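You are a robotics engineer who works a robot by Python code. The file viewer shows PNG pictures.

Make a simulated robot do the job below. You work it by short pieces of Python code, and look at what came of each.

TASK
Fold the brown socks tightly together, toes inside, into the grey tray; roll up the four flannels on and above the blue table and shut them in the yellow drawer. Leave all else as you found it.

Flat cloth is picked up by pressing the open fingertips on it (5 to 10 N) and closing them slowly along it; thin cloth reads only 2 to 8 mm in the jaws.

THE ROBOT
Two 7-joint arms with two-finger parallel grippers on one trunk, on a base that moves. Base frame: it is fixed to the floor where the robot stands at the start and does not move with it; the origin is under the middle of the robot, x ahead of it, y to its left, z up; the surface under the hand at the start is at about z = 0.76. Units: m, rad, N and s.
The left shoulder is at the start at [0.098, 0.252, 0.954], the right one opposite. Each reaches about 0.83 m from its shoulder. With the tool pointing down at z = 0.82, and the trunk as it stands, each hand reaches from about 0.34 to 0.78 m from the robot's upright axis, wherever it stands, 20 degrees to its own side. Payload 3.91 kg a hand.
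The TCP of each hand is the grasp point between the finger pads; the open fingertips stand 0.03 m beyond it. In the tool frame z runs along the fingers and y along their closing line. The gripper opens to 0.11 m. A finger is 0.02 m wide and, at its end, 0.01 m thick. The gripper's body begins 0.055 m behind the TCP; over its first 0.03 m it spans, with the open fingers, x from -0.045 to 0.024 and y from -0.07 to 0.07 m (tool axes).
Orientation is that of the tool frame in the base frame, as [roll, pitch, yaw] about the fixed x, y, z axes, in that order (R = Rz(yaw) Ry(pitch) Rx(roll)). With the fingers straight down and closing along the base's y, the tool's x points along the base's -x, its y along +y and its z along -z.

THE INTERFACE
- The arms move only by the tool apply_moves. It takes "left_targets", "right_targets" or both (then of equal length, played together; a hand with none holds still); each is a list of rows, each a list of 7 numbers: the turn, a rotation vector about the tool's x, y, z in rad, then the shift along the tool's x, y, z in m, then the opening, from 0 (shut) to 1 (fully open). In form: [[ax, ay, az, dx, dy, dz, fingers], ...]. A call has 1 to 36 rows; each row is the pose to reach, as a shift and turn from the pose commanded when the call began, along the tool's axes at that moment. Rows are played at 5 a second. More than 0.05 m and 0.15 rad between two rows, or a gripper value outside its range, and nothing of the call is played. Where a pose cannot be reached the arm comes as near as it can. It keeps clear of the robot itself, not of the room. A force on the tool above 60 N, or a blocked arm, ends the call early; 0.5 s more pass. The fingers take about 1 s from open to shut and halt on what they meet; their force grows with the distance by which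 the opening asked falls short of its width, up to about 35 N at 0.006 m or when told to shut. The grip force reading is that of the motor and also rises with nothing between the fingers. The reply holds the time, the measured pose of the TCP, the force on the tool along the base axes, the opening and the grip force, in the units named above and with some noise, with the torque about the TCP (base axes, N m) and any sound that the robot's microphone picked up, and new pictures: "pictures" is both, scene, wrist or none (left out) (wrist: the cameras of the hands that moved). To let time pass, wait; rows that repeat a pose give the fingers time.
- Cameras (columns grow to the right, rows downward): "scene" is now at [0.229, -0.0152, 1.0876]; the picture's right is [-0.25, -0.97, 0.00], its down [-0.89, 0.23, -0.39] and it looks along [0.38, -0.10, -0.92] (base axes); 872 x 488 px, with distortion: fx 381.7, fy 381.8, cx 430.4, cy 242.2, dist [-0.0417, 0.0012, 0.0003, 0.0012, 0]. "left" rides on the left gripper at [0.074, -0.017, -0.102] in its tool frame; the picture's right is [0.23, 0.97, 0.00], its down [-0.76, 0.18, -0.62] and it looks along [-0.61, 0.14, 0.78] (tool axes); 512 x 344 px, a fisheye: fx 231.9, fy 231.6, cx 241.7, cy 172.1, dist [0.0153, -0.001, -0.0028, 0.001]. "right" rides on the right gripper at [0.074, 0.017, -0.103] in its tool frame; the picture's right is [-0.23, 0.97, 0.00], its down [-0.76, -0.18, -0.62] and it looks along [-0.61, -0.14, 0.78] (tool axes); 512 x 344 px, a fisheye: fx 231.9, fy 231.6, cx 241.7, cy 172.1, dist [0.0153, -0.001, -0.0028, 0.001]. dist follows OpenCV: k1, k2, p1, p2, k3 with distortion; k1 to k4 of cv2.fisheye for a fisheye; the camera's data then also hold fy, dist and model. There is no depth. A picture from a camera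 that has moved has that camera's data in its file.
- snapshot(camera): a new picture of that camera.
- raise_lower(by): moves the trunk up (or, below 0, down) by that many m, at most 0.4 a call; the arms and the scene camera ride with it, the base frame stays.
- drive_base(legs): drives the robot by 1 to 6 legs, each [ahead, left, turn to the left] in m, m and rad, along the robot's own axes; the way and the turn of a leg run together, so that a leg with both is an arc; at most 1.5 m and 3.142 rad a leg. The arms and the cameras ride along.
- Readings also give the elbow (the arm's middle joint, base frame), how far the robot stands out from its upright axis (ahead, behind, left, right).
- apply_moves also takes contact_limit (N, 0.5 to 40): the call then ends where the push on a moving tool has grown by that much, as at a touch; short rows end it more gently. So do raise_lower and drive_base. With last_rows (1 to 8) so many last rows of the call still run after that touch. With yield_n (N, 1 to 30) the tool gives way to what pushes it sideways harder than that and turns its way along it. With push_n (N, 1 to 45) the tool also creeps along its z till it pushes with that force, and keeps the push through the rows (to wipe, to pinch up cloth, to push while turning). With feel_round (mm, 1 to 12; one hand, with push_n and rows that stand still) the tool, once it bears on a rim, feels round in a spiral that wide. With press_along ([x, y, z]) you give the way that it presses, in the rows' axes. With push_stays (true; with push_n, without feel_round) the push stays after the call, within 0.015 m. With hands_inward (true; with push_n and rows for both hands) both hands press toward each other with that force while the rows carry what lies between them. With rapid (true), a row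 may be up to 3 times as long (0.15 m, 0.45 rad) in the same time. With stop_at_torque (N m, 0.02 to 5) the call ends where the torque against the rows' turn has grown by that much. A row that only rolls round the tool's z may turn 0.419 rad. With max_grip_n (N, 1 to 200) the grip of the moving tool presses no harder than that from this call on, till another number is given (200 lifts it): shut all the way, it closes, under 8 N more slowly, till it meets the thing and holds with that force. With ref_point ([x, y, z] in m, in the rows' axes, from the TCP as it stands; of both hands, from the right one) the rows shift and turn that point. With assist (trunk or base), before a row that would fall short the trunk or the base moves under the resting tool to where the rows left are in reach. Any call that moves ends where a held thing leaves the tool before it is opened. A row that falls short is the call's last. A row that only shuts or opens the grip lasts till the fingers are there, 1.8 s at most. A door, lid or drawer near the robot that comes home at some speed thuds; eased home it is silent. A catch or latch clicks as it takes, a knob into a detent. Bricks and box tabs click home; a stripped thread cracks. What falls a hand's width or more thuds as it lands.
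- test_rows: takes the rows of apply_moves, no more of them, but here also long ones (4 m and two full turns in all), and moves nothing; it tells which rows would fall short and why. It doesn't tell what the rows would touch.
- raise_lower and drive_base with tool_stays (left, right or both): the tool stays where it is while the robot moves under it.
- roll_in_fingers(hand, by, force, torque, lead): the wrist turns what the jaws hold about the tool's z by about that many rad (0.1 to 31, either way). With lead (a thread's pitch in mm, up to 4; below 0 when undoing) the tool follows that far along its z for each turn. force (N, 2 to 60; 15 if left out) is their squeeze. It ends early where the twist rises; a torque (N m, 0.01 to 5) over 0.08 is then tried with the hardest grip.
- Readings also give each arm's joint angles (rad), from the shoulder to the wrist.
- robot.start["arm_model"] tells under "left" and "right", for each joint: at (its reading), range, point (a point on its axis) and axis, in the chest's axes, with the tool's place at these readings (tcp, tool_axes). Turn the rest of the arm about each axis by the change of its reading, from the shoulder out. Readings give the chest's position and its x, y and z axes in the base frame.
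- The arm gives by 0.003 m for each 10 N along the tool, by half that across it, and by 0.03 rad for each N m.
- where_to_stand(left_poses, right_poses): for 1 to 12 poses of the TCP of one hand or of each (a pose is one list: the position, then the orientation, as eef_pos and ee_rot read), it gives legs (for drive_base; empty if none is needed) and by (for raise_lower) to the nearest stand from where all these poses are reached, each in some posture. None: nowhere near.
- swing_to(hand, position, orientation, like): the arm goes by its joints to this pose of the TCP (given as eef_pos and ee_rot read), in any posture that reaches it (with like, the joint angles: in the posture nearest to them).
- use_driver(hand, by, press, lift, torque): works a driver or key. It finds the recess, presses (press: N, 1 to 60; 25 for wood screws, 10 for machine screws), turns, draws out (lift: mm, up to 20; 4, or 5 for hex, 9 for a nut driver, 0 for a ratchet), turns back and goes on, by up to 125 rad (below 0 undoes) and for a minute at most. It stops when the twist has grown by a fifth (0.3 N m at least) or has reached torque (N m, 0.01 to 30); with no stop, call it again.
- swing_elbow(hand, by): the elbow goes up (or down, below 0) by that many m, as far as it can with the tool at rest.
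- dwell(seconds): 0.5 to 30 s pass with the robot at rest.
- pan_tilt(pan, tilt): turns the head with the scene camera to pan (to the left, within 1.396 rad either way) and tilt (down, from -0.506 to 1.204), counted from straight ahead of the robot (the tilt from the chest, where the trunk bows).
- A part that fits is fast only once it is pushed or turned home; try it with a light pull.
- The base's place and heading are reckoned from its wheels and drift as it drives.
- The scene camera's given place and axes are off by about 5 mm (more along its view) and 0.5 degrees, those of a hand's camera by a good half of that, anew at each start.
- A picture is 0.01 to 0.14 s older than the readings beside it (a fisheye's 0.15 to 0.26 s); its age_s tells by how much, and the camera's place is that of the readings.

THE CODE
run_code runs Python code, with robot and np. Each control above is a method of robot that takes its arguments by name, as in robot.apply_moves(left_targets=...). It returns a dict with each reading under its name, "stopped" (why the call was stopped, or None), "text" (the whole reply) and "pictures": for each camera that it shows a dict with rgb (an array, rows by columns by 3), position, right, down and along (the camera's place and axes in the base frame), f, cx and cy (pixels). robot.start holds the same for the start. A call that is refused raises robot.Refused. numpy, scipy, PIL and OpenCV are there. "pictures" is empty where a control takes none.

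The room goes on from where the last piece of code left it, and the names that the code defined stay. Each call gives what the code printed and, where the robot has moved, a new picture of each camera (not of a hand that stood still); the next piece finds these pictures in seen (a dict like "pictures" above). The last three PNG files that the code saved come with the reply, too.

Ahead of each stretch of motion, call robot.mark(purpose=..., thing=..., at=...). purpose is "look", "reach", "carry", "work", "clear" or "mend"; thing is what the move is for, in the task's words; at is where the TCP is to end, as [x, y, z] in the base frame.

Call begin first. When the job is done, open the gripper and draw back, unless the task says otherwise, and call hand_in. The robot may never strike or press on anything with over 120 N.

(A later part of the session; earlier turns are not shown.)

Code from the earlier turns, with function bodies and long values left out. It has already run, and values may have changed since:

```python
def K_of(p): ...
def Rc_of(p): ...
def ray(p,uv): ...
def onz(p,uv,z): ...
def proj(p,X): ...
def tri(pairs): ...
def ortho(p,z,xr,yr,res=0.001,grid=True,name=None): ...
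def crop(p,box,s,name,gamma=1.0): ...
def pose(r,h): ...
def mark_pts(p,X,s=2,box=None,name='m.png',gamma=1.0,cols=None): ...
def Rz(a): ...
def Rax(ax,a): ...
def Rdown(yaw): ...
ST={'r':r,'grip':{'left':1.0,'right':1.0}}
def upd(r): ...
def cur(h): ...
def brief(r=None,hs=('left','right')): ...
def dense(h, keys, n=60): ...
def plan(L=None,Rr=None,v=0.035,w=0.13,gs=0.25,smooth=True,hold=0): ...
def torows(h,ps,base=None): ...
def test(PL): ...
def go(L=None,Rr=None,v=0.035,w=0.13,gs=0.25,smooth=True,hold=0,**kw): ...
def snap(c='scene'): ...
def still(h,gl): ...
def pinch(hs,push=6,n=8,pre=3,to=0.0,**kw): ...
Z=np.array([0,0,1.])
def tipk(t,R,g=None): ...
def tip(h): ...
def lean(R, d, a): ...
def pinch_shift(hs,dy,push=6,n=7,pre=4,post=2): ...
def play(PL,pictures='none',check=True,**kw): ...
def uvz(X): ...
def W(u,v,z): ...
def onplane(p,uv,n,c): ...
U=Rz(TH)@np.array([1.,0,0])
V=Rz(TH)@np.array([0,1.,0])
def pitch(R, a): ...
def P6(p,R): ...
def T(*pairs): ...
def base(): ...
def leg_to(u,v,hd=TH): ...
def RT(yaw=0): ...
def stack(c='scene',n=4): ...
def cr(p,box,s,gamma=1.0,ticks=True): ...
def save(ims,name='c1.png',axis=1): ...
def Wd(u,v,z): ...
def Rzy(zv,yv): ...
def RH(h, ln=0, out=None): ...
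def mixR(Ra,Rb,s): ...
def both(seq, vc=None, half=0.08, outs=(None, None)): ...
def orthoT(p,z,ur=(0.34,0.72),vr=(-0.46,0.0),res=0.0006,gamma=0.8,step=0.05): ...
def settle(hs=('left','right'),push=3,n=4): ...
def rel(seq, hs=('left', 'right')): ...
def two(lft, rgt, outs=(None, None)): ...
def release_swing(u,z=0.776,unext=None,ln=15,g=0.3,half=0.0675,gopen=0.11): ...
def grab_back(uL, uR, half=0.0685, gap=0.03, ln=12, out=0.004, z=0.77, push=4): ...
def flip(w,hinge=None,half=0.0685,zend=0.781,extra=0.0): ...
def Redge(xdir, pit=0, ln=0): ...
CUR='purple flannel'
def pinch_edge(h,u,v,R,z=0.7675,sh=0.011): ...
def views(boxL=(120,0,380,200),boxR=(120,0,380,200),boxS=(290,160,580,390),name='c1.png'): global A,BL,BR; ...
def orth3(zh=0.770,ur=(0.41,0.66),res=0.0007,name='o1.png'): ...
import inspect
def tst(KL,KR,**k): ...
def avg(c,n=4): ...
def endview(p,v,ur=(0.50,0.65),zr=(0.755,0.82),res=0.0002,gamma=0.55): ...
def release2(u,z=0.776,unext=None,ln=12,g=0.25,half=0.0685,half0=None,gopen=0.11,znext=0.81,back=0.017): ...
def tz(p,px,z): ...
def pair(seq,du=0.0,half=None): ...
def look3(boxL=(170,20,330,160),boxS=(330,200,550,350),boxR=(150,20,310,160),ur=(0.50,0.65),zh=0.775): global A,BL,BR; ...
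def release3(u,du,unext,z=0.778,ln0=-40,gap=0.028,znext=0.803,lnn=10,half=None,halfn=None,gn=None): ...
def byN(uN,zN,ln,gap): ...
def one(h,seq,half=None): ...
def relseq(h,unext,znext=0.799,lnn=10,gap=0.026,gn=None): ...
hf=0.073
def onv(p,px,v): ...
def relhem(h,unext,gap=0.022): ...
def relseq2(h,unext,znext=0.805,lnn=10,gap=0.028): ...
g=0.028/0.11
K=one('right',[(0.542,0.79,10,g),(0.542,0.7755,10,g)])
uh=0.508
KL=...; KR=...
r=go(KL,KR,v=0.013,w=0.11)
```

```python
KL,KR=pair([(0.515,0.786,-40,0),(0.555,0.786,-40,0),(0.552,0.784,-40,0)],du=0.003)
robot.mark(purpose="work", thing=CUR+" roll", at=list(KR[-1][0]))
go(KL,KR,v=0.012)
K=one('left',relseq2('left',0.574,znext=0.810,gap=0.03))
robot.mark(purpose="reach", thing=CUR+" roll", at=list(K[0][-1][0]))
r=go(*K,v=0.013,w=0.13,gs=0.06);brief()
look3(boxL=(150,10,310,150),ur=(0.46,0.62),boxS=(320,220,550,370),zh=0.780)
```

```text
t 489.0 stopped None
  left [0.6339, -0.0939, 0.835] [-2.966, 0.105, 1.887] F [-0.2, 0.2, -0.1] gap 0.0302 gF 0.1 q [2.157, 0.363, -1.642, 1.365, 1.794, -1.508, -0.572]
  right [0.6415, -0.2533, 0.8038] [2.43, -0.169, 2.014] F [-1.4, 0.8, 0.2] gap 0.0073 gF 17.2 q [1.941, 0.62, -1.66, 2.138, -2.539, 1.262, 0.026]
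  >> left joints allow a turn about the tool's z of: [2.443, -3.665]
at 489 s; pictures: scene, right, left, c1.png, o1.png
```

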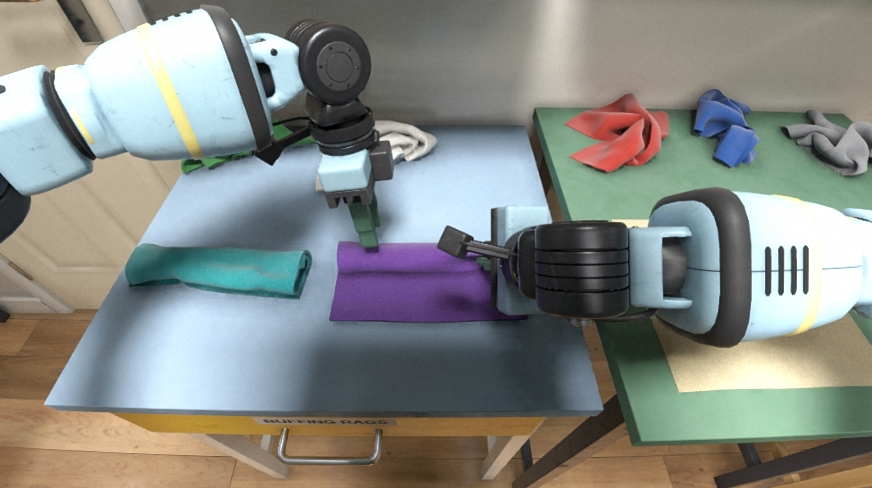

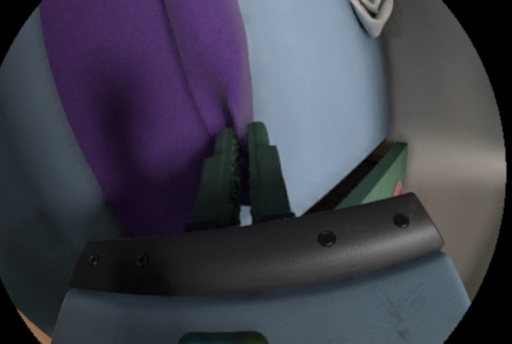

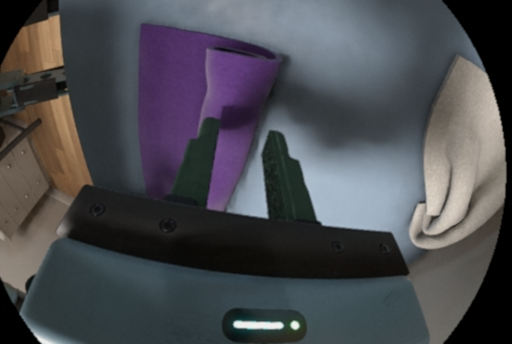

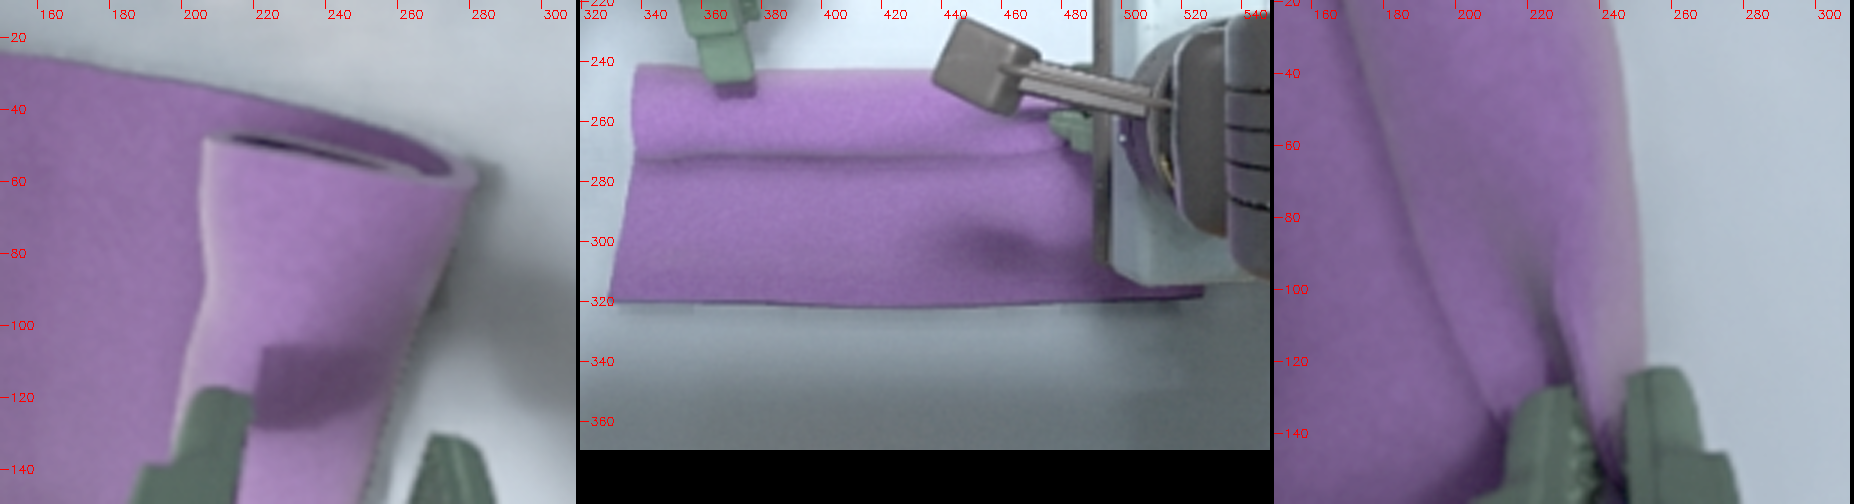

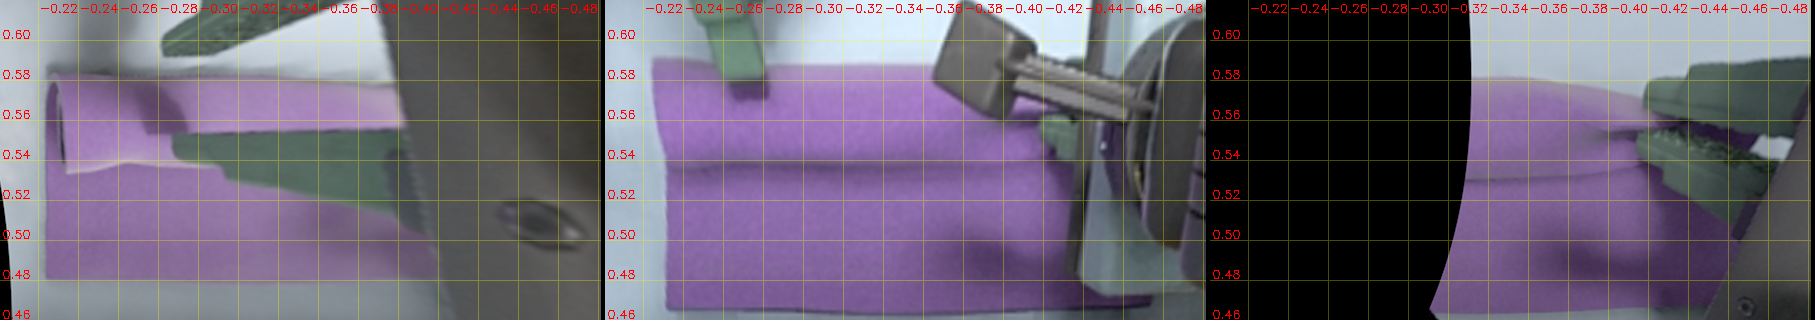

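```python
g=0.028/0.11
K=one('left',[(0.573,0.792,10,g),(0.572,0.775,10,g)])
robot.mark(purpose="reach", thing=CUR+" roll", at=list(K[0][-1][0]))
go(*K,v=0.013)
r=pinch_shift(['left'],-0.009,push=4,pre=3,n=5,post=2);print(uvz(tip('left')),r['left_finger_gap'])
K=one('right',relseq2('right',0.570,znext=0.810))
robot.mark(purpose="reach", thing=CUR+" roll", at=list(K[1][-1][0]))
r=go(*K,v=0.013,w=0.13,gs=0.06);brief()
look3(boxL=(170,20,330,160),ur=(0.46,0.62),boxS=(320,220,550,370),zh=0.780,boxR=(150,60,310,200))
```

```text
[ 0.5634 -0.2789  0.7752] 0.0078
t 494.8 stopped None
  left [0.6239, -0.0982, 0.8008] [-2.965, 0.103, 1.887] F [0.6, 0.2, 4.1] gap 0.0078 gF 32.6 q [2.098, 0.375, -1.655, 1.405, 1.742, -1.461, -0.548]
  right [0.675, -0.2431, 0.8352] [-2.965, -0.229, 1.828] F [0.0, 0.0, 0.0] gap 0.028 gF 0.1 q [2.046, 0.417, -1.482, 1.417, -1.407, 1.497, -0.564]
  >> right joints allow a turn about the tool's z of: [3.665, -2.443]
at 495 s; pictures: scene, right, left, c1.png, o1.png
```

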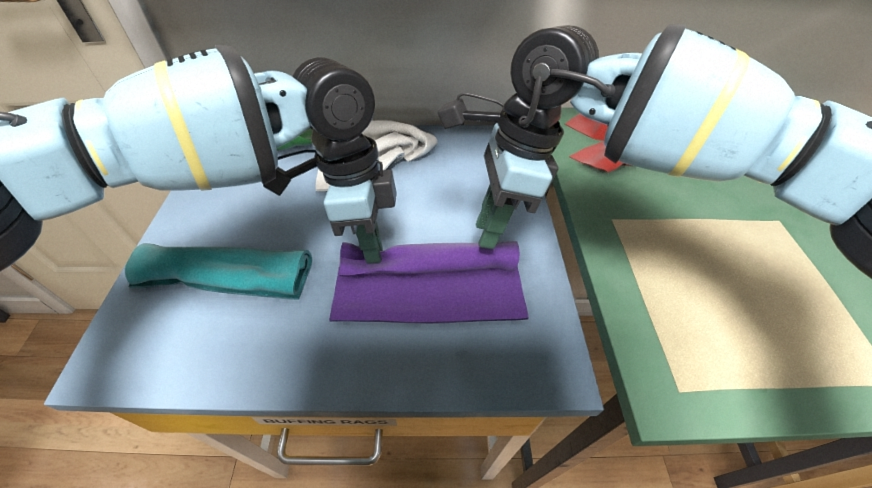

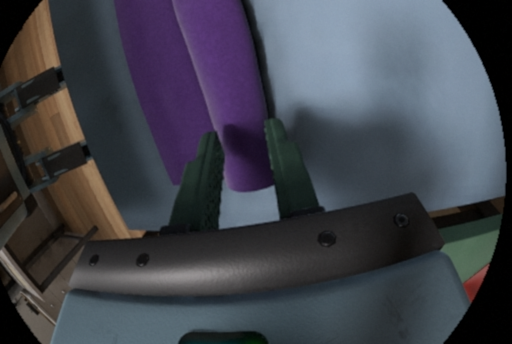

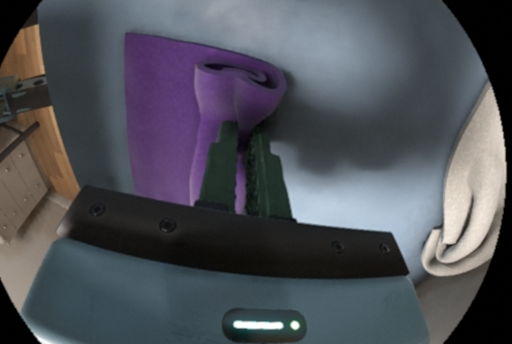

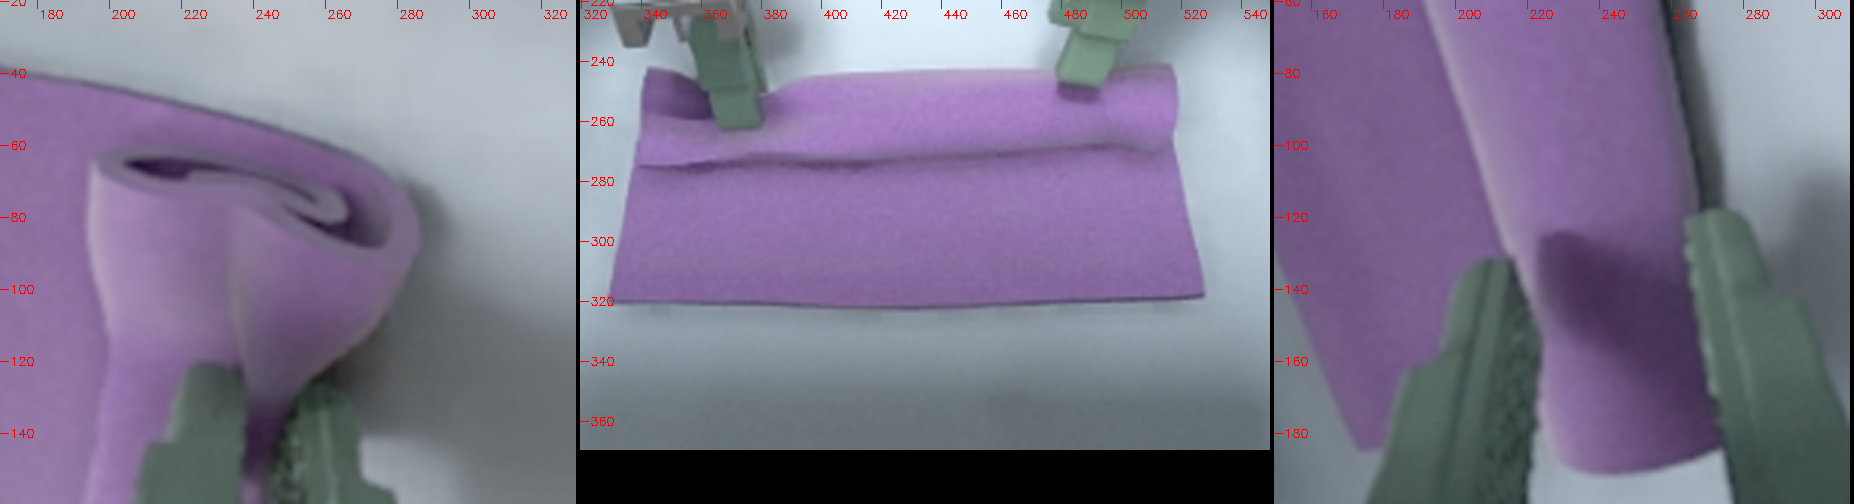

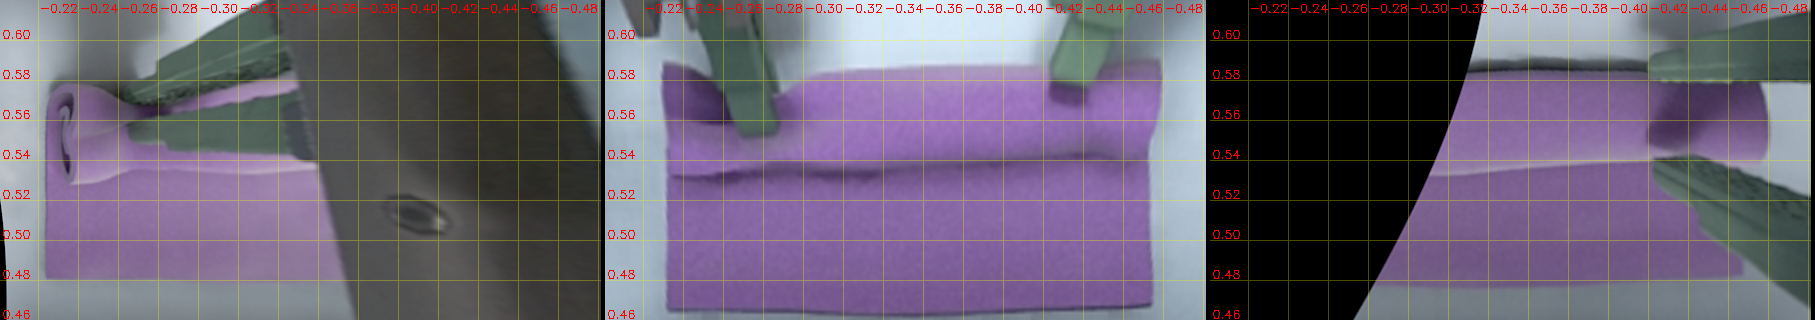

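```python
K=one('right',[(0.574,0.792,10,g),(0.574,0.776,10,g)])
robot.mark(purpose="reach", thing=CUR+" roll", at=list(K[1][-1][0]))
go(*K,v=0.013)
r=pinch_shift(['right'],-0.009,push=4,pre=3,n=5,post=2);print(uvz(tip('right')),r['right_finger_gap'])
KL,KR=pair([(0.559,0.790,3,0),(0.546,0.803,-12,0),(0.524,0.805,-28,0),(0.504,0.796,-39,0),(0.494,0.785,-41,0)],du=0.002)
robot.mark(purpose="work", thing=CUR+" roll", at=list(KR[-1][0]))
r=go(KL,KR,v=0.012,w=0.11);brief()
look3(ur=(0.43,0.58),boxS=(320,250,550,400),zh=0.780,boxL=(170,20,330,160))
```

```text
[ 0.5645 -0.4224  0.7753] 0.0076
t 500.8 stopped None
  left [0.5361, -0.1239, 0.8031] [2.422, 0.075, 1.8] F [0.3, 0.0, 0.7] gap 0.0073 gF 30.8 q [2.133, 0.52, -1.906, 2.323, 0.595, -1.468, 0.354]
  right [0.5844, -0.2721, 0.8037] [2.412, -0.173, 2.016] F [-1.6, 0.9, 0.3] gap 0.0073 gF 14.1 q [1.939, 0.634, -1.721, 2.337, -2.634, 1.391, 0.175]
  >> left joints allow a turn about the tool's z of: [4.014, -4.363]
  >> right joints allow a turn about the tool's z of: [3.491, -4.014]
at 501 s; pictures: scene, right, left, c1.png, o1.png
```

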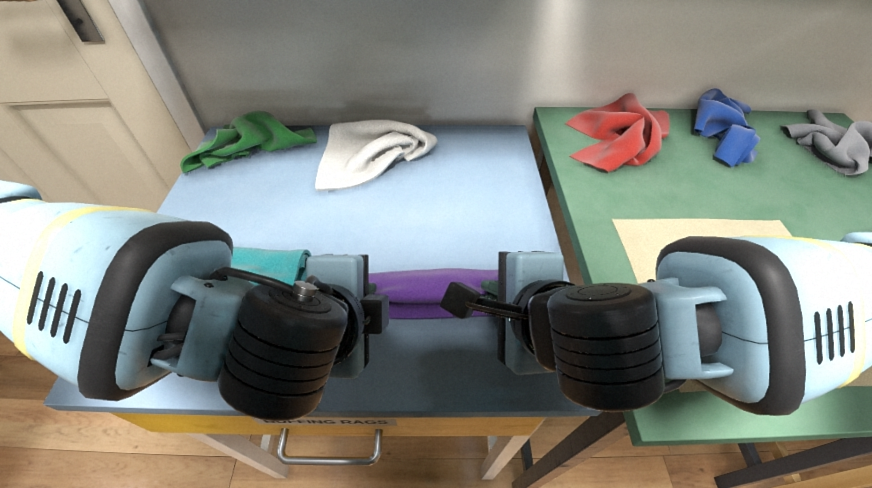

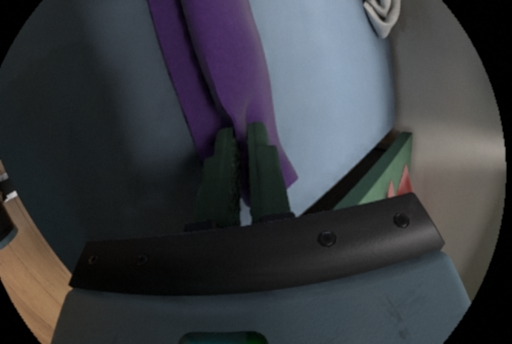

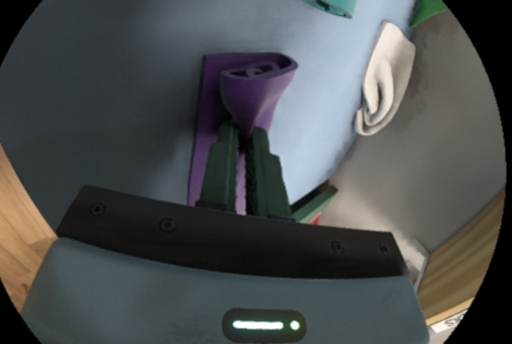

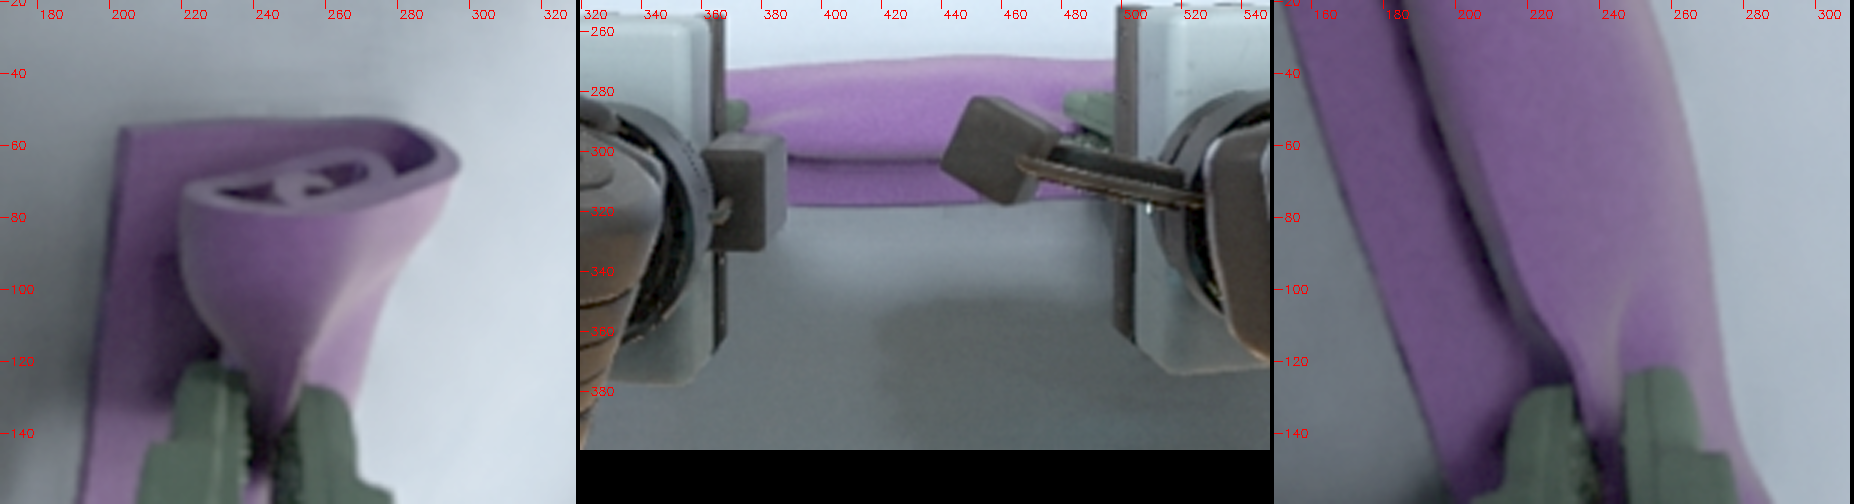

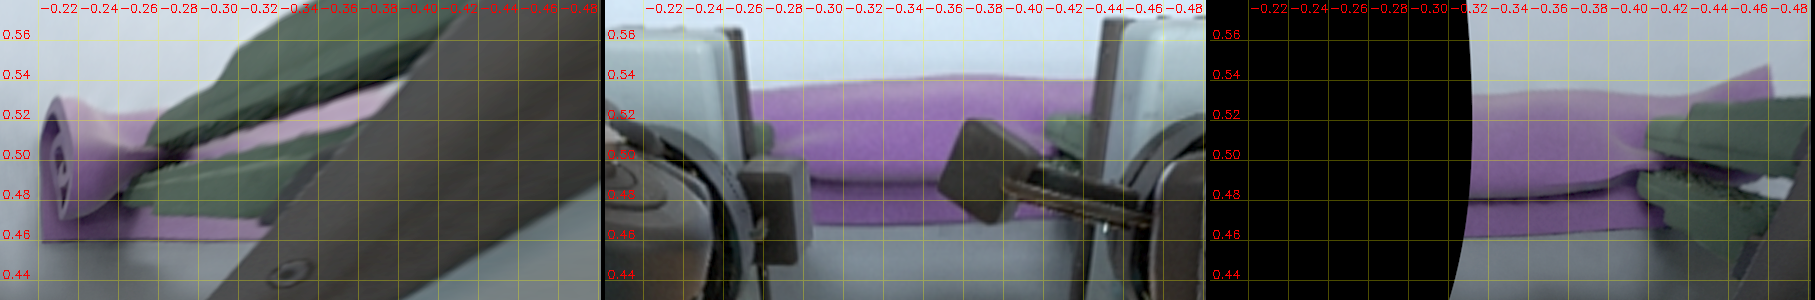

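```python
save([cr(avg('left',6),(195,40,305,100),10,0.5)],'c1.png')
def pairv(seq,du=0.0,outs=(None,None)):
    # rows (u,vc,z,lean,grip)
    return two([(s[0],s[1]+hf,s[2],s[3],s[4]) for s in seq],[(s[0]+du,s[1]-hf,s[2],s[3],s[4]) for s in seq],outs)
for ln in (-40,-30,-20):
  for outs in ((None,None),(0,20)):
    KL,KR=pairv([(0.46,-0.34,0.786,(ln-40)/2,0),(0.447,-0.28,0.787,ln,0),(0.446,-0.065,0.787,ln,0)],0.002,outs)
    print(ln,outs,tst(KL,KR,v=0.02))
```

```text
-40 (None, None) (17, 'left hand would fall short: row 5, 6, 7, 8, 9, 10, 11, 12, 13, 14, 15, 16, 17 (row 5: joint 4 at its end (1 is at the shoulder); short by 0.02 m and 0.0 rad; another posture of the arm reaches the last pose; with assist the robot looks for a place from which the rows are in reach)\nright hand would fall short: row 8, 9, 10, 11, 12, 13, 14, 15, 16, 17 (row 8: the arm would meet the other arm; short by 0.006 m and 0.0 rad; the last pose is in reach with the trunk moved by 0.15 m; with assist the robot looks for a place from which the rows are in reach)')
-40 (0, 20) (17, 'left hand would fall short: row 6, 7, 8, 9, 10, 11, 12, 13, 14, 15, 16, 17 (row 6: joint 4 at its end (1 is at the shoulder); short by 0.021 m and 0.0 rad; the last pose is in reach with the trunk moved by 0.05 m; with assist the robot looks for a place from which the rows are in reach)\nright hand would fall short: row 9, 10, 11, 12, 13, 14, 15, 16, 17 (row 9: the arm would meet the other arm; short by 0.01 m and 0.0 rad; the last pose is in reach with the trunk moved by 0.1 m; with assist the robot looks for a place from which the rows are in reach)')
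-30 (None, None) (17, 'left hand would fall short: row 7, 8, 9, 10, 11, 12, 13, 14 (row 7: joint 4 at its end (1 is at the shoulder); short by 0.009 m and 0.0 rad; another posture of the arm reaches the last pose; with assist the robot looks for a place from which the rows are in reach)\nright hand would fall short: row 12, 13, 14 (row 12: the arm would meet the other arm; short by 0.012 m and 0.0 rad; the last pose is in reach with the trunk moved by 0.15 m; with assist the robot looks for a place from which the rows are in reach)')
-30 (0, 20) (17, 'left hand would fall short: row 8, 9, 10, 11, 12, 13, 14, 15 (row 8: joint 4 at its end (1 is at the shoulder); short by 0.011 m and 0.0 rad; another posture of the arm reaches the last pose; with assist the robot looks for a place from which the rows are in reach)\nright hand would fall short: row 12, 13, 14, 15 (row 12: the arm would meet the other arm; short by 0.006 m and 0.0 rad; the last pose is in reach with the trunk moved by 0.15 m; with assist the robot looks for a place from which the rows are in reach)')
-20 (None, None) (17, 'every row is in reach')
-20 (0, 20) (17, 'every row is in reach')
at 501 s; pictures: scene, c1.png
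```

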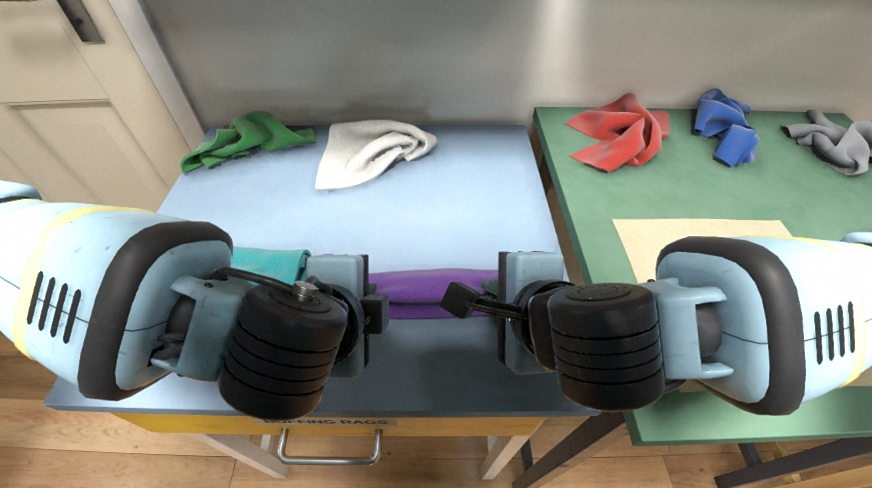

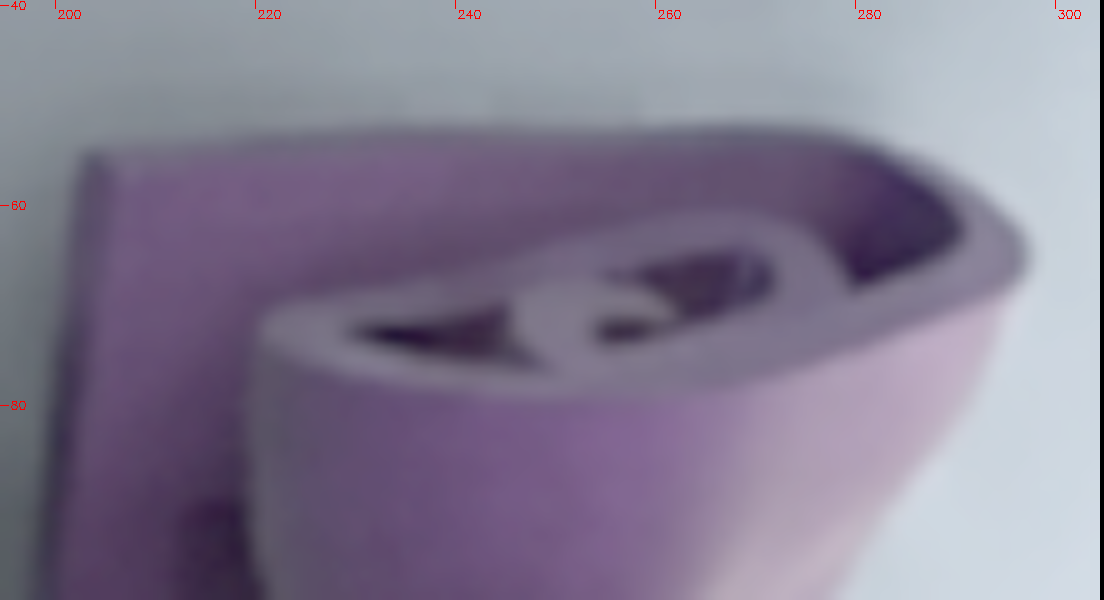

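```python
KL,KR=pairv([(0.465,-0.345,0.786,-30,0),(0.449,-0.29,0.787,-20,0),(0.447,-0.20,0.787,-20,0),(0.447,-0.065,0.785,-20,0)],0.002)
robot.mark(purpose="carry", thing=CUR+" roll", at=list(KR[-1][0]))
go(KL,KR,v=0.018,w=0.1)
g=0.03/0.11
KL,KR=pairv([(0.446,-0.065,0.784,-20,0.13),(0.440,-0.065,0.783,-14,g),(0.440,-0.065,0.80,-8,g),(0.45,-0.07,0.825,0,g)],0.002)
robot.mark(purpose="clear", thing=CUR+" roll", at=list(KR[-1][0]))
r=go(KL,KR,v=0.013,w=0.1,gs=0.06);brief()
A=avg('scene');BL=avg('left');BR=avg('right')
save([cr(BL,(170,10,330,150),4,0.5),cr(A,(50,230,340,400),3,0.6),cr(BR,(150,60,310,200),4,0.5)],'c1.png')
```

```text
t 508.6 stopped None
  left [0.429, 0.1367, 0.8506] [3.14, 0.107, 1.868] F [0.0, 0.3, 0.2] gap 0.0302 gF 0.0 q [2.309, 1.333, -1.765, 2.091, 1.66, -1.443, -0.822]
  right [0.4764, -0.0091, 0.8501] [-3.135, -0.23, 1.866] F [-0.2, 0.2, 0.1] gap 0.0308 gF 0.0 q [1.962, -0.258, -1.389, 1.297, -1.794, 1.51, -0.052]
  >> left joints allow a turn about the tool's z of: [2.094, -3.84]
  >> right joints allow a turn about the tool's z of: [2.967, -2.967]
at 509 s; pictures: scene, right, left
```

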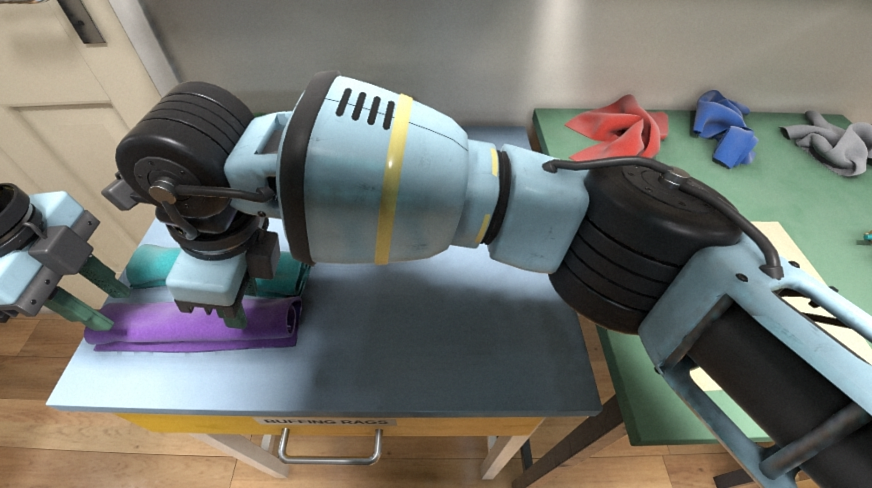

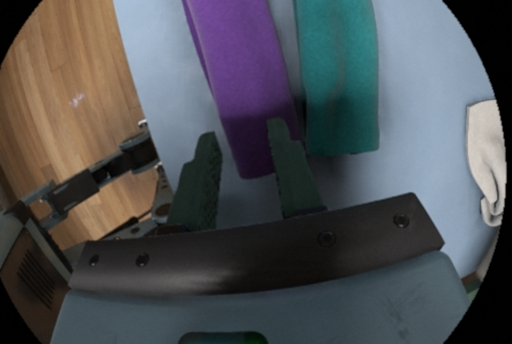

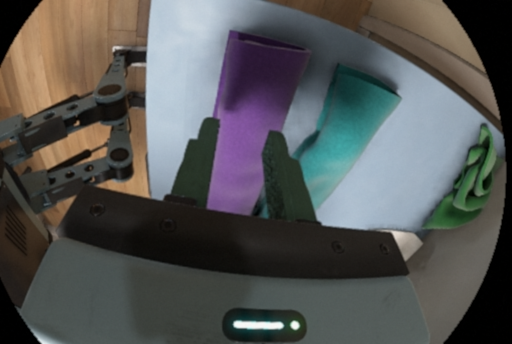

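```python
A=avg('scene',10)
save([cr(A,(265,285,320,355),10,0.5),cr(BL,(215,20,320,80),6,0.5)],'c1.png')
save([orthoT(BL,0.775,(0.39,0.62),(-0.2,0.09),0.0005,0.55,0.02),orthoT(BR,0.775,(0.39,0.62),(-0.2,0.09),0.0005,0.55,0.02)],'o1.png')
```

```text
at 509 s; pictures: c1.png, o1.png
```

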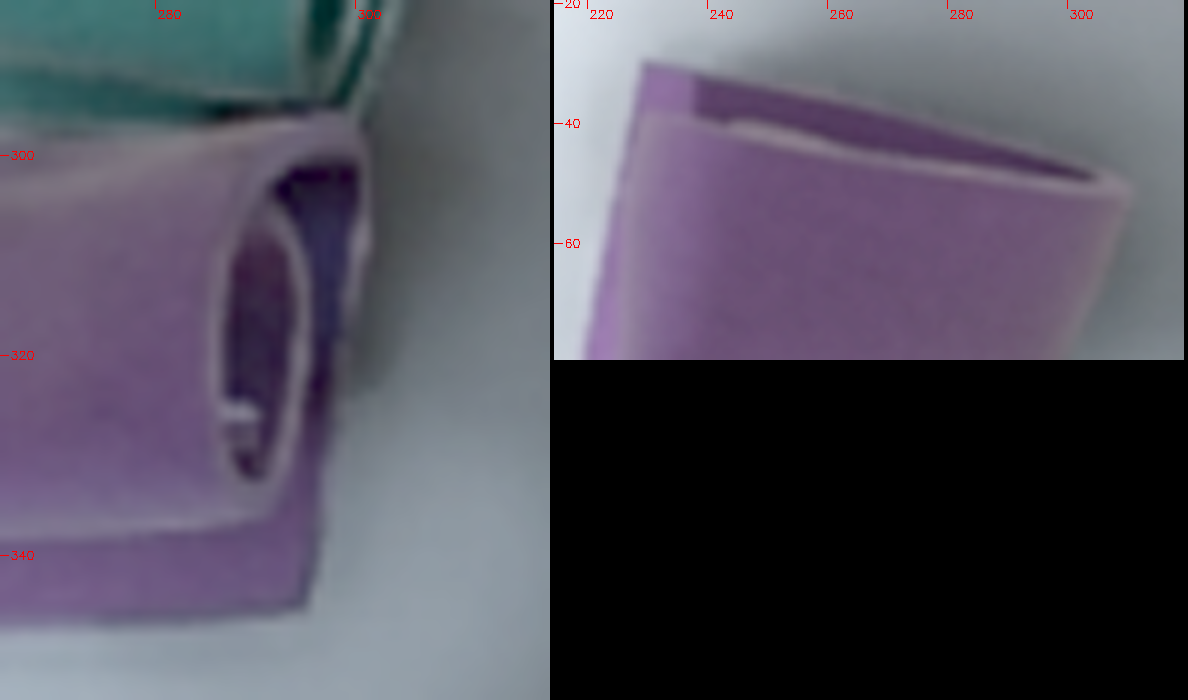

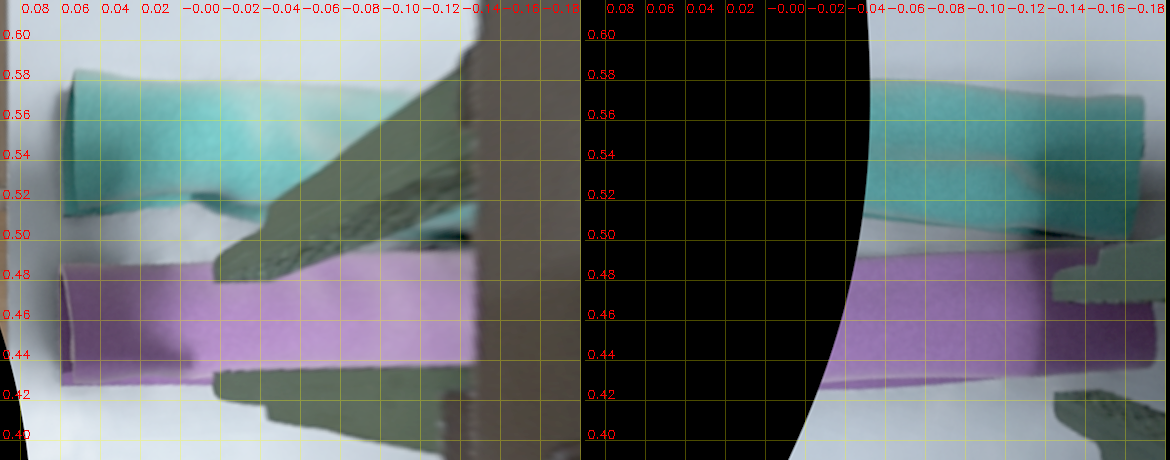

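```python
AM=robot.start['arm_model']
for h in ('left','right'):
    print(h,{k:v for k,v in AM[h].items() if k!='joints'} if isinstance(AM[h],dict) else AM[h])
    if isinstance(AM[h],dict) and 'joints' in AM[h]:
        for j in AM[h]['joints']: print('  ',j)
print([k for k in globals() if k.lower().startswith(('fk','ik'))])
print(ST['r']['chest position'],ST['r']['chest axes'])
```

```text
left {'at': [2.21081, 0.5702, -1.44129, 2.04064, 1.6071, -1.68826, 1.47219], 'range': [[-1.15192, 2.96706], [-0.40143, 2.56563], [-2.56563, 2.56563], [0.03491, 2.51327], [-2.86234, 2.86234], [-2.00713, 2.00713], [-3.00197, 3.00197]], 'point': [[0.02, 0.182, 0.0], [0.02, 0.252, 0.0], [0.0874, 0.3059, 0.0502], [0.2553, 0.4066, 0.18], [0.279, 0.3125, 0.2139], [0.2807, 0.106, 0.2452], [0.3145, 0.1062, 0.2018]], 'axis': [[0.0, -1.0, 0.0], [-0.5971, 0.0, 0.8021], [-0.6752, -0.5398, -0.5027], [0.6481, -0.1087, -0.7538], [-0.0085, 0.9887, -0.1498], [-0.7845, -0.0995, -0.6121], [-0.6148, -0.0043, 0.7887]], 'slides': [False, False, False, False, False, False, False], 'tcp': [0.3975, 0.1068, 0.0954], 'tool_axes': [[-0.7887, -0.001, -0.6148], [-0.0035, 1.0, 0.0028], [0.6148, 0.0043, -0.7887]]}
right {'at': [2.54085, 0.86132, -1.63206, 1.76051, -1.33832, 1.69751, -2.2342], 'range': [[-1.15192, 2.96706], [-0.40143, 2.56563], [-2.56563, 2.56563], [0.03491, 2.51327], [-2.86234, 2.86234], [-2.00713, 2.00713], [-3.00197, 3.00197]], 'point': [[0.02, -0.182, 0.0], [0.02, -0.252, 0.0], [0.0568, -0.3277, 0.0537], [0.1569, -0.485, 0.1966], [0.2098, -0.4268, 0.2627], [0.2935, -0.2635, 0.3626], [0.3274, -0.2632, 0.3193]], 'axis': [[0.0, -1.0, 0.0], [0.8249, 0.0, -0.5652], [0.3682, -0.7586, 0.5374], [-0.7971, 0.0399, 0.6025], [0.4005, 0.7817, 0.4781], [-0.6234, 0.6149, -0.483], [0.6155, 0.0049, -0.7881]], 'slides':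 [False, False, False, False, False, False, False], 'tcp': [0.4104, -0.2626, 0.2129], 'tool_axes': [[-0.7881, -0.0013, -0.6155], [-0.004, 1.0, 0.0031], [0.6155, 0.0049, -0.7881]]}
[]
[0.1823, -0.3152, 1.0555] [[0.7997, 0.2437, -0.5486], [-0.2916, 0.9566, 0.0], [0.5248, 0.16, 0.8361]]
at 509 s; pictures: none, as the robot has not moved
```

```python
from scipy.spatial.transform import Rotation as Rot
from scipy.optimize import least_squares
def fk(h,q,full=False):
    m=AM[h];R=np.eye(3);t=np.zeros(3);pts=[]
    for i in range(7):
        a=np.array(m['axis'][i]);a=a/np.linalg.norm(a);p=np.array(m['point'][i]);pts.append(R@p+t)
        Ri=Rot.from_rotvec(a*(q[i]-m['at'][i])).as_matrix();t=R@(p-Ri@p)+t;R=R@Ri
    C=np.array(ST['r']['chest axes']).T;c=np.array(ST['r']['chest position'])
    P=C@(R@np.array(m['tcp'])+t)+c;RT_=C@R@np.array(m['tool_axes']).T
    return (P,RT_,[C@x+c for x in pts]) if full else (P,RT_)
for h in ('left','right'):
    P,R=fk(h,ST['r'][h+'_joint angles']);print(h,P-cur(h)[0],np.abs(R-cur(h)[1]).max())
def ik(h,P,R,q0,q3=None,lim=False):
    def f(q):
        p,r=fk(h,q);e=np.r_[(p-P)*5,Rot.from_matrix(r@R.T).as_rotvec()]
        return np.r_[e,(q[2]-q3)*0.3] if q3 is not None else np.r_[e,(q-q0)*0.003]
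    s=least_squares(f,q0);return s.x,np.abs(s.fun[:6]).max()
def Rsp(h,tilt,spin=0,sx=1):
    x=sx*U;R0=np.stack([x,np.cross(-Z,x),-Z],1);sg=1 if h=='left' else -1
    return Rax(U,-sg*tilt)@R0@Rot.from_euler('z',np.radians(sg*spin)).as_matrix()
print(np.round(Rsp('left',90)[:,2]@V,2),np.round(Rsp('right',90)[:,2]@V,2))
vc=-0.352
for h in ('left','right'):
  sg=1 if h=='left' else -1
  for br in (1,-1):
    for sx in (1,-1):
      for q3 in (-0.9,-1.5,-2.0):
        q=np.array([2.0,0.5,q3,1.6,-1.6*br,1.4*br,0.0]);out=[]
        for tilt,z in ((10,0.775),(30,0.82),(50,0.86),(70,0.90),(90,0.93)):
            R=Rsp(h,tilt,0,sx);P=tipk(W(0.55,vc+sg*0.10,z),R)[0];q,e=ik(h,P,R,q,q3)
            out.append(np.round(q[4:],2))
        print(h,br,sx,q3,*out[::2],np.round(q[:4],2),round(e,4))
```

```text
left [ 0.     -0.0003 -0.0001] 0.0006176753747888439
right [-0.0003 -0.0002 -0.0001] 0.0006968195716660075
-1.0 1.0
left 1 1 -0.9 [-2.01  1.83  1.01] [-1.35  1.22  0.79] [-0.55  0.92  0.17] [ 1.43  0.84 -0.9   1.69] 0.0
left 1 1 -1.5 [-1.65  1.41  1.12] [-1.02  0.91  0.65] [-0.06  0.83 -0.2 ] [ 1.85  0.95 -1.5   1.69] 0.0
left 1 1 -2.0 [-1.36  1.06  1.1 ] [-0.65  0.72  0.41] [ 0.34  0.86 -0.52] [ 2.21  0.91 -2.    1.69] 0.0
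left 1 -1 -0.9 [-2.01  1.83 -2.13] [-1.35  1.22 -2.35] [-0.55  0.92 -2.97] [ 1.43  0.84 -0.9   1.69] 0.0
left 1 -1 -1.5 [-1.65  1.41 -2.02] [-1.02  0.91 -2.49] [-0.06  0.83 -3.35] [ 1.85  0.95 -1.5   1.69] 0.0
left 1 -1 -2.0 [-1.36  1.06 -2.04] [-0.65  0.72 -2.74] [ 0.34  0.86 -3.66] [ 2.21  0.91 -2.    1.69] 0.0
left -1 1 -0.9 [ 1.13 -1.83 -2.13] [ 1.79 -1.22 -2.35] [ 2.59 -0.92 -2.97] [ 1.43  0.84 -0.9   1.69] 0.0
left -1 1 -1.5 [ 1.49 -1.41 -2.02] [ 2.12 -0.91 -2.49] [ 3.09 -0.83 -3.35] [ 1.85  0.95 -1.5   1.69] 0.0
left -1 1 -2.0 [ 1.79 -1.06 -2.04] [ 2.49 -0.72 -2.74] [ 3.49 -0.86 -3.66] [ 2.21  0.91 -2.    1.69] 0.0
left -1 -1 -0.9 [ 1.13 -1.83  1.01] [ 1.79 -1.22  0.79] [ 2.59 -0.92  0.17] [ 1.43  0.84 -0.9   1.69] 0.0
left -1 -1 -1.5 [ 1.49 -1.41  1.12] [ 2.12 -0.91  0.65] [ 3.09 -0.83 -0.21] [ 1.85  0.95 -1.5   1.69] 0.0
left -1 -1 -2.0 [ 1.79 -1.06  1.1 ] [ 2.49 -0.71  0.41] [ 3.49 -0.86 -0.52] [ 2.21  0.91 -2.    1.69] 0.0
right 1 1 -0.9 [-2.02  1.83  1.01] [-1.36  1.23  0.81] [-0.56  0.91  0.18] [ 1.43  0.83 -0.9   1.69] 0.0
right 1 1 -1.5 [-1.65  1.41  1.13] [-1.03  0.91  0.66] [-0.06  0.82 -0.2 ] [ 1.85  0.93 -1.5   1.69] 0.0
right 1 1 -2.0 [-1.35  1.06  1.1 ] [-0.65  0.71  0.41] [ 0.35  0.85 -0.52] [ 2.21  0.89 -2.    1.69] 0.0
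right 1 -1 -0.9 [-2.02  1.83 -2.13] [-1.36  1.23 -2.34] [-0.56  0.91 -2.96] [ 1.43  0.83 -0.9   1.69] 0.0
right 1 -1 -1.5 [-1.65  1.41 -2.01] [-1.03  0.91 -2.48] [-0.06  0.82 -3.34] [ 1.85  0.93 -1.5   1.69] 0.0
right 1 -1 -2.0 [-1.35  1.06 -2.04] [-0.65  0.71 -2.73] [ 0.35  0.85 -3.66] [ 2.21  0.89 -2.    1.69] 0.0
right -1 1 -0.9 [ 1.12 -1.83 -2.13] [ 1.78 -1.23 -2.34] [ 2.58 -0.91 -2.96] [ 1.43  0.83 -0.9   1.69] 0.0
right -1 1 -1.5 [ 1.49 -1.41 -2.01] [ 2.11 -0.91 -2.48] [ 3.08 -0.82 -3.34] [ 1.85  0.93 -1.5   1.69] 0.0
right -1 1 -2.0 [ 1.79 -1.06 -2.04] [ 2.49 -0.71 -2.73] [ 3.5  -0.85 -3.66] [ 2.21  0.89 -2.    1.69] 0.0
right -1 -1 -0.9 [ 1.12 -1.83  1.01] [ 1.78 -1.23  0.81] [ 2.58 -0.91  0.18] [ 1.43  0.83 -0.9   1.69] 0.0
right -1 -1 -1.5 [ 1.49 -1.41  1.13] [ 2.11 -0.91  0.66] [ 3.08 -0.82 -0.2 ] [ 1.85  0.93 -1.5   1.69] 0.0
right -1 -1 -2.0 [ 1.79 -1.06  1.1 ] [ 2.49 -0.71  0.41] [ 3.5  -0.85 -0.52] [ 2.21  0.89 -2.    1.69] 0.0
at 509 s; pictures: none, as the robot has not moved
```

```python
SX={'left':1,'right':-1}
def Rsp(h,tilt,spin=0):
    x=SX[h]*U;R0=np.stack([x,np.cross(-Z,x),-Z],1);sg=1 if h=='left' else -1
    return Rax(U,-sg*tilt)@R0@Rot.from_euler('z',np.radians(-sg*spin)).as_matrix()
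def spn(seq):
    # rows (u,vc,half,z,tilt,spin,grip)
    return ([tipk(W(s[0],s[1]+s[2],s[3]),Rsp('left',s[4],s[5]),s[6]) for s in seq],[tipk(W(s[0],s[1]-s[2],s[3]),Rsp('right',s[4],s[5]),s[6]) for s in seq])
def tstk(KL,KR):
    a={}
    for h,K in(('left',KL),('right',KR)):
        if K is not None: a[h+'_targets']=torows(h,[(k[0],k[1],k[2]) for k in K])
    return robot.test_rows(**a)['text'][:900]
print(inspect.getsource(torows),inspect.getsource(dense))
vc=-0.352
pre=pairv([(0.50,-0.2,0.85,0,0),(0.55,vc,0.83,0,0)])
seq=[(0.585,vc,0.102,0.80,10,0,0),(0.585,vc,0.102,0.77,10,0,0),(0.56,vc,0.102,0.84,35,0,0),(0.53,vc,0.103,0.91,65,5,0),(0.52,vc,0.103,0.94,88,30,0)]+[(0.52,vc,0.103,0.94,90,s,0) for s in range(70,351,40)]
K=spn(seq)
print(tstk(pre[0]+K[0],pre[1]+K[1]))
```

```text
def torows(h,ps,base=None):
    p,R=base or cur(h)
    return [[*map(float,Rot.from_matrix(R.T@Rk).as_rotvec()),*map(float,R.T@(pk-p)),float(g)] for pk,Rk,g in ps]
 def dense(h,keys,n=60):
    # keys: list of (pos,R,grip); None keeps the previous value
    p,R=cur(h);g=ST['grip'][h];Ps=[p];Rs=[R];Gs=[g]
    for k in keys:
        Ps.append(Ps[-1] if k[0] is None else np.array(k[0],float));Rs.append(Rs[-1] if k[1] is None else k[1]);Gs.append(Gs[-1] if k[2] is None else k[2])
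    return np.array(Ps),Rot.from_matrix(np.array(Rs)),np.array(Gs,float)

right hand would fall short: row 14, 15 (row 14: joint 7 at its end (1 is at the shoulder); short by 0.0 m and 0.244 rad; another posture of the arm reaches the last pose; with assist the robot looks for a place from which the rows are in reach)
at 509 s; pictures: scene
```

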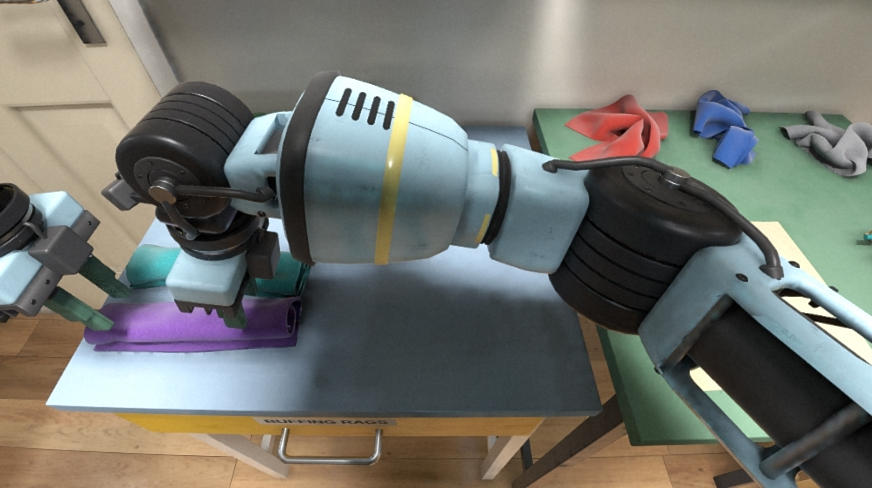

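```python
def trial(tail,u=0.52,z=0.94):
    seq=[(0.585,vc,0.102,0.80,10,0,0),(0.585,vc,0.102,0.77,10,0,0),(0.56,vc,0.102,0.84,35,0,0),(0.53,vc,0.103,z-0.03,65,5,0),(u,vc,0.103,z,88,30,0)]+[(u,vc,0.103,z,90,s,0) for s in range(70,271,40)]+tail
    K=spn(seq);return len(seq)+2-len(tail),tstk(pre[0]+K[0],pre[1]+K[1])[:520]
for u in (0.44,0.52,0.6):
  for z in (0.88,0.94):
    print(u,z,trial([(u,vc,0.103,z,90,s,0) for s in range(285,391,15)],u,z))
```

```text
0.44 0.88 (13, 'left hand would fall short: row 13 (row 13: joint 4 at its end (1 is at the shoulder); short by 0.001 m and 2.199 rad; another posture of the arm reaches the last pose; with assist the robot looks for a place from which the rows are in reach)\nright hand would fall short: row 14 (row 14: joint 4 at its end (1 is at the shoulder); short by 0.001 m and 1.92 rad; another posture of the arm reaches the last pose; with assist the robot looks for a place from which the rows are in reach)')
0.44 0.94 (13, 'left hand would fall short: row 13, 14 (row 13: joint 4 at its end (1 is at the shoulder); short by 0.002 m and 2.164 rad; the last pose is in reach with the trunk moved by 0.05 m; with assist the robot looks for a place from which the rows are in reach)\nright hand would fall short: row 14 (row 14: joint 4 at its end (1 is at the shoulder); short by 0.001 m and 1.902 rad; another posture of the arm reaches the last pose; with assist the robot looks for a place from which the rows are in reach)')
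0.52 0.88 (13, 'every row is in reach')
0.52 0.94 (13, 'every row is in reach')
0.6 0.88 (13, 'every row is in reach')
0.6 0.94 (13, 'left hand would fall short: row 13, 14, 15, 16, 17, 18 (row 13: joint 7 at its end (1 is at the shoulder); short by 0.0 m and 0.873 rad; another posture of the arm reaches the last pose; with assist the robot looks for a place from which the rows are in reach)\nright hand would fall short: row 14, 15, 16, 17 (row 14: joint 7 at its end (1 is at the shoulder); short by 0.0 m and 0.716 rad; another posture of the arm reaches the last pose; with assist the robot looks for a place from which the rows are in reach)')
at 509 s; pictures: scene
```

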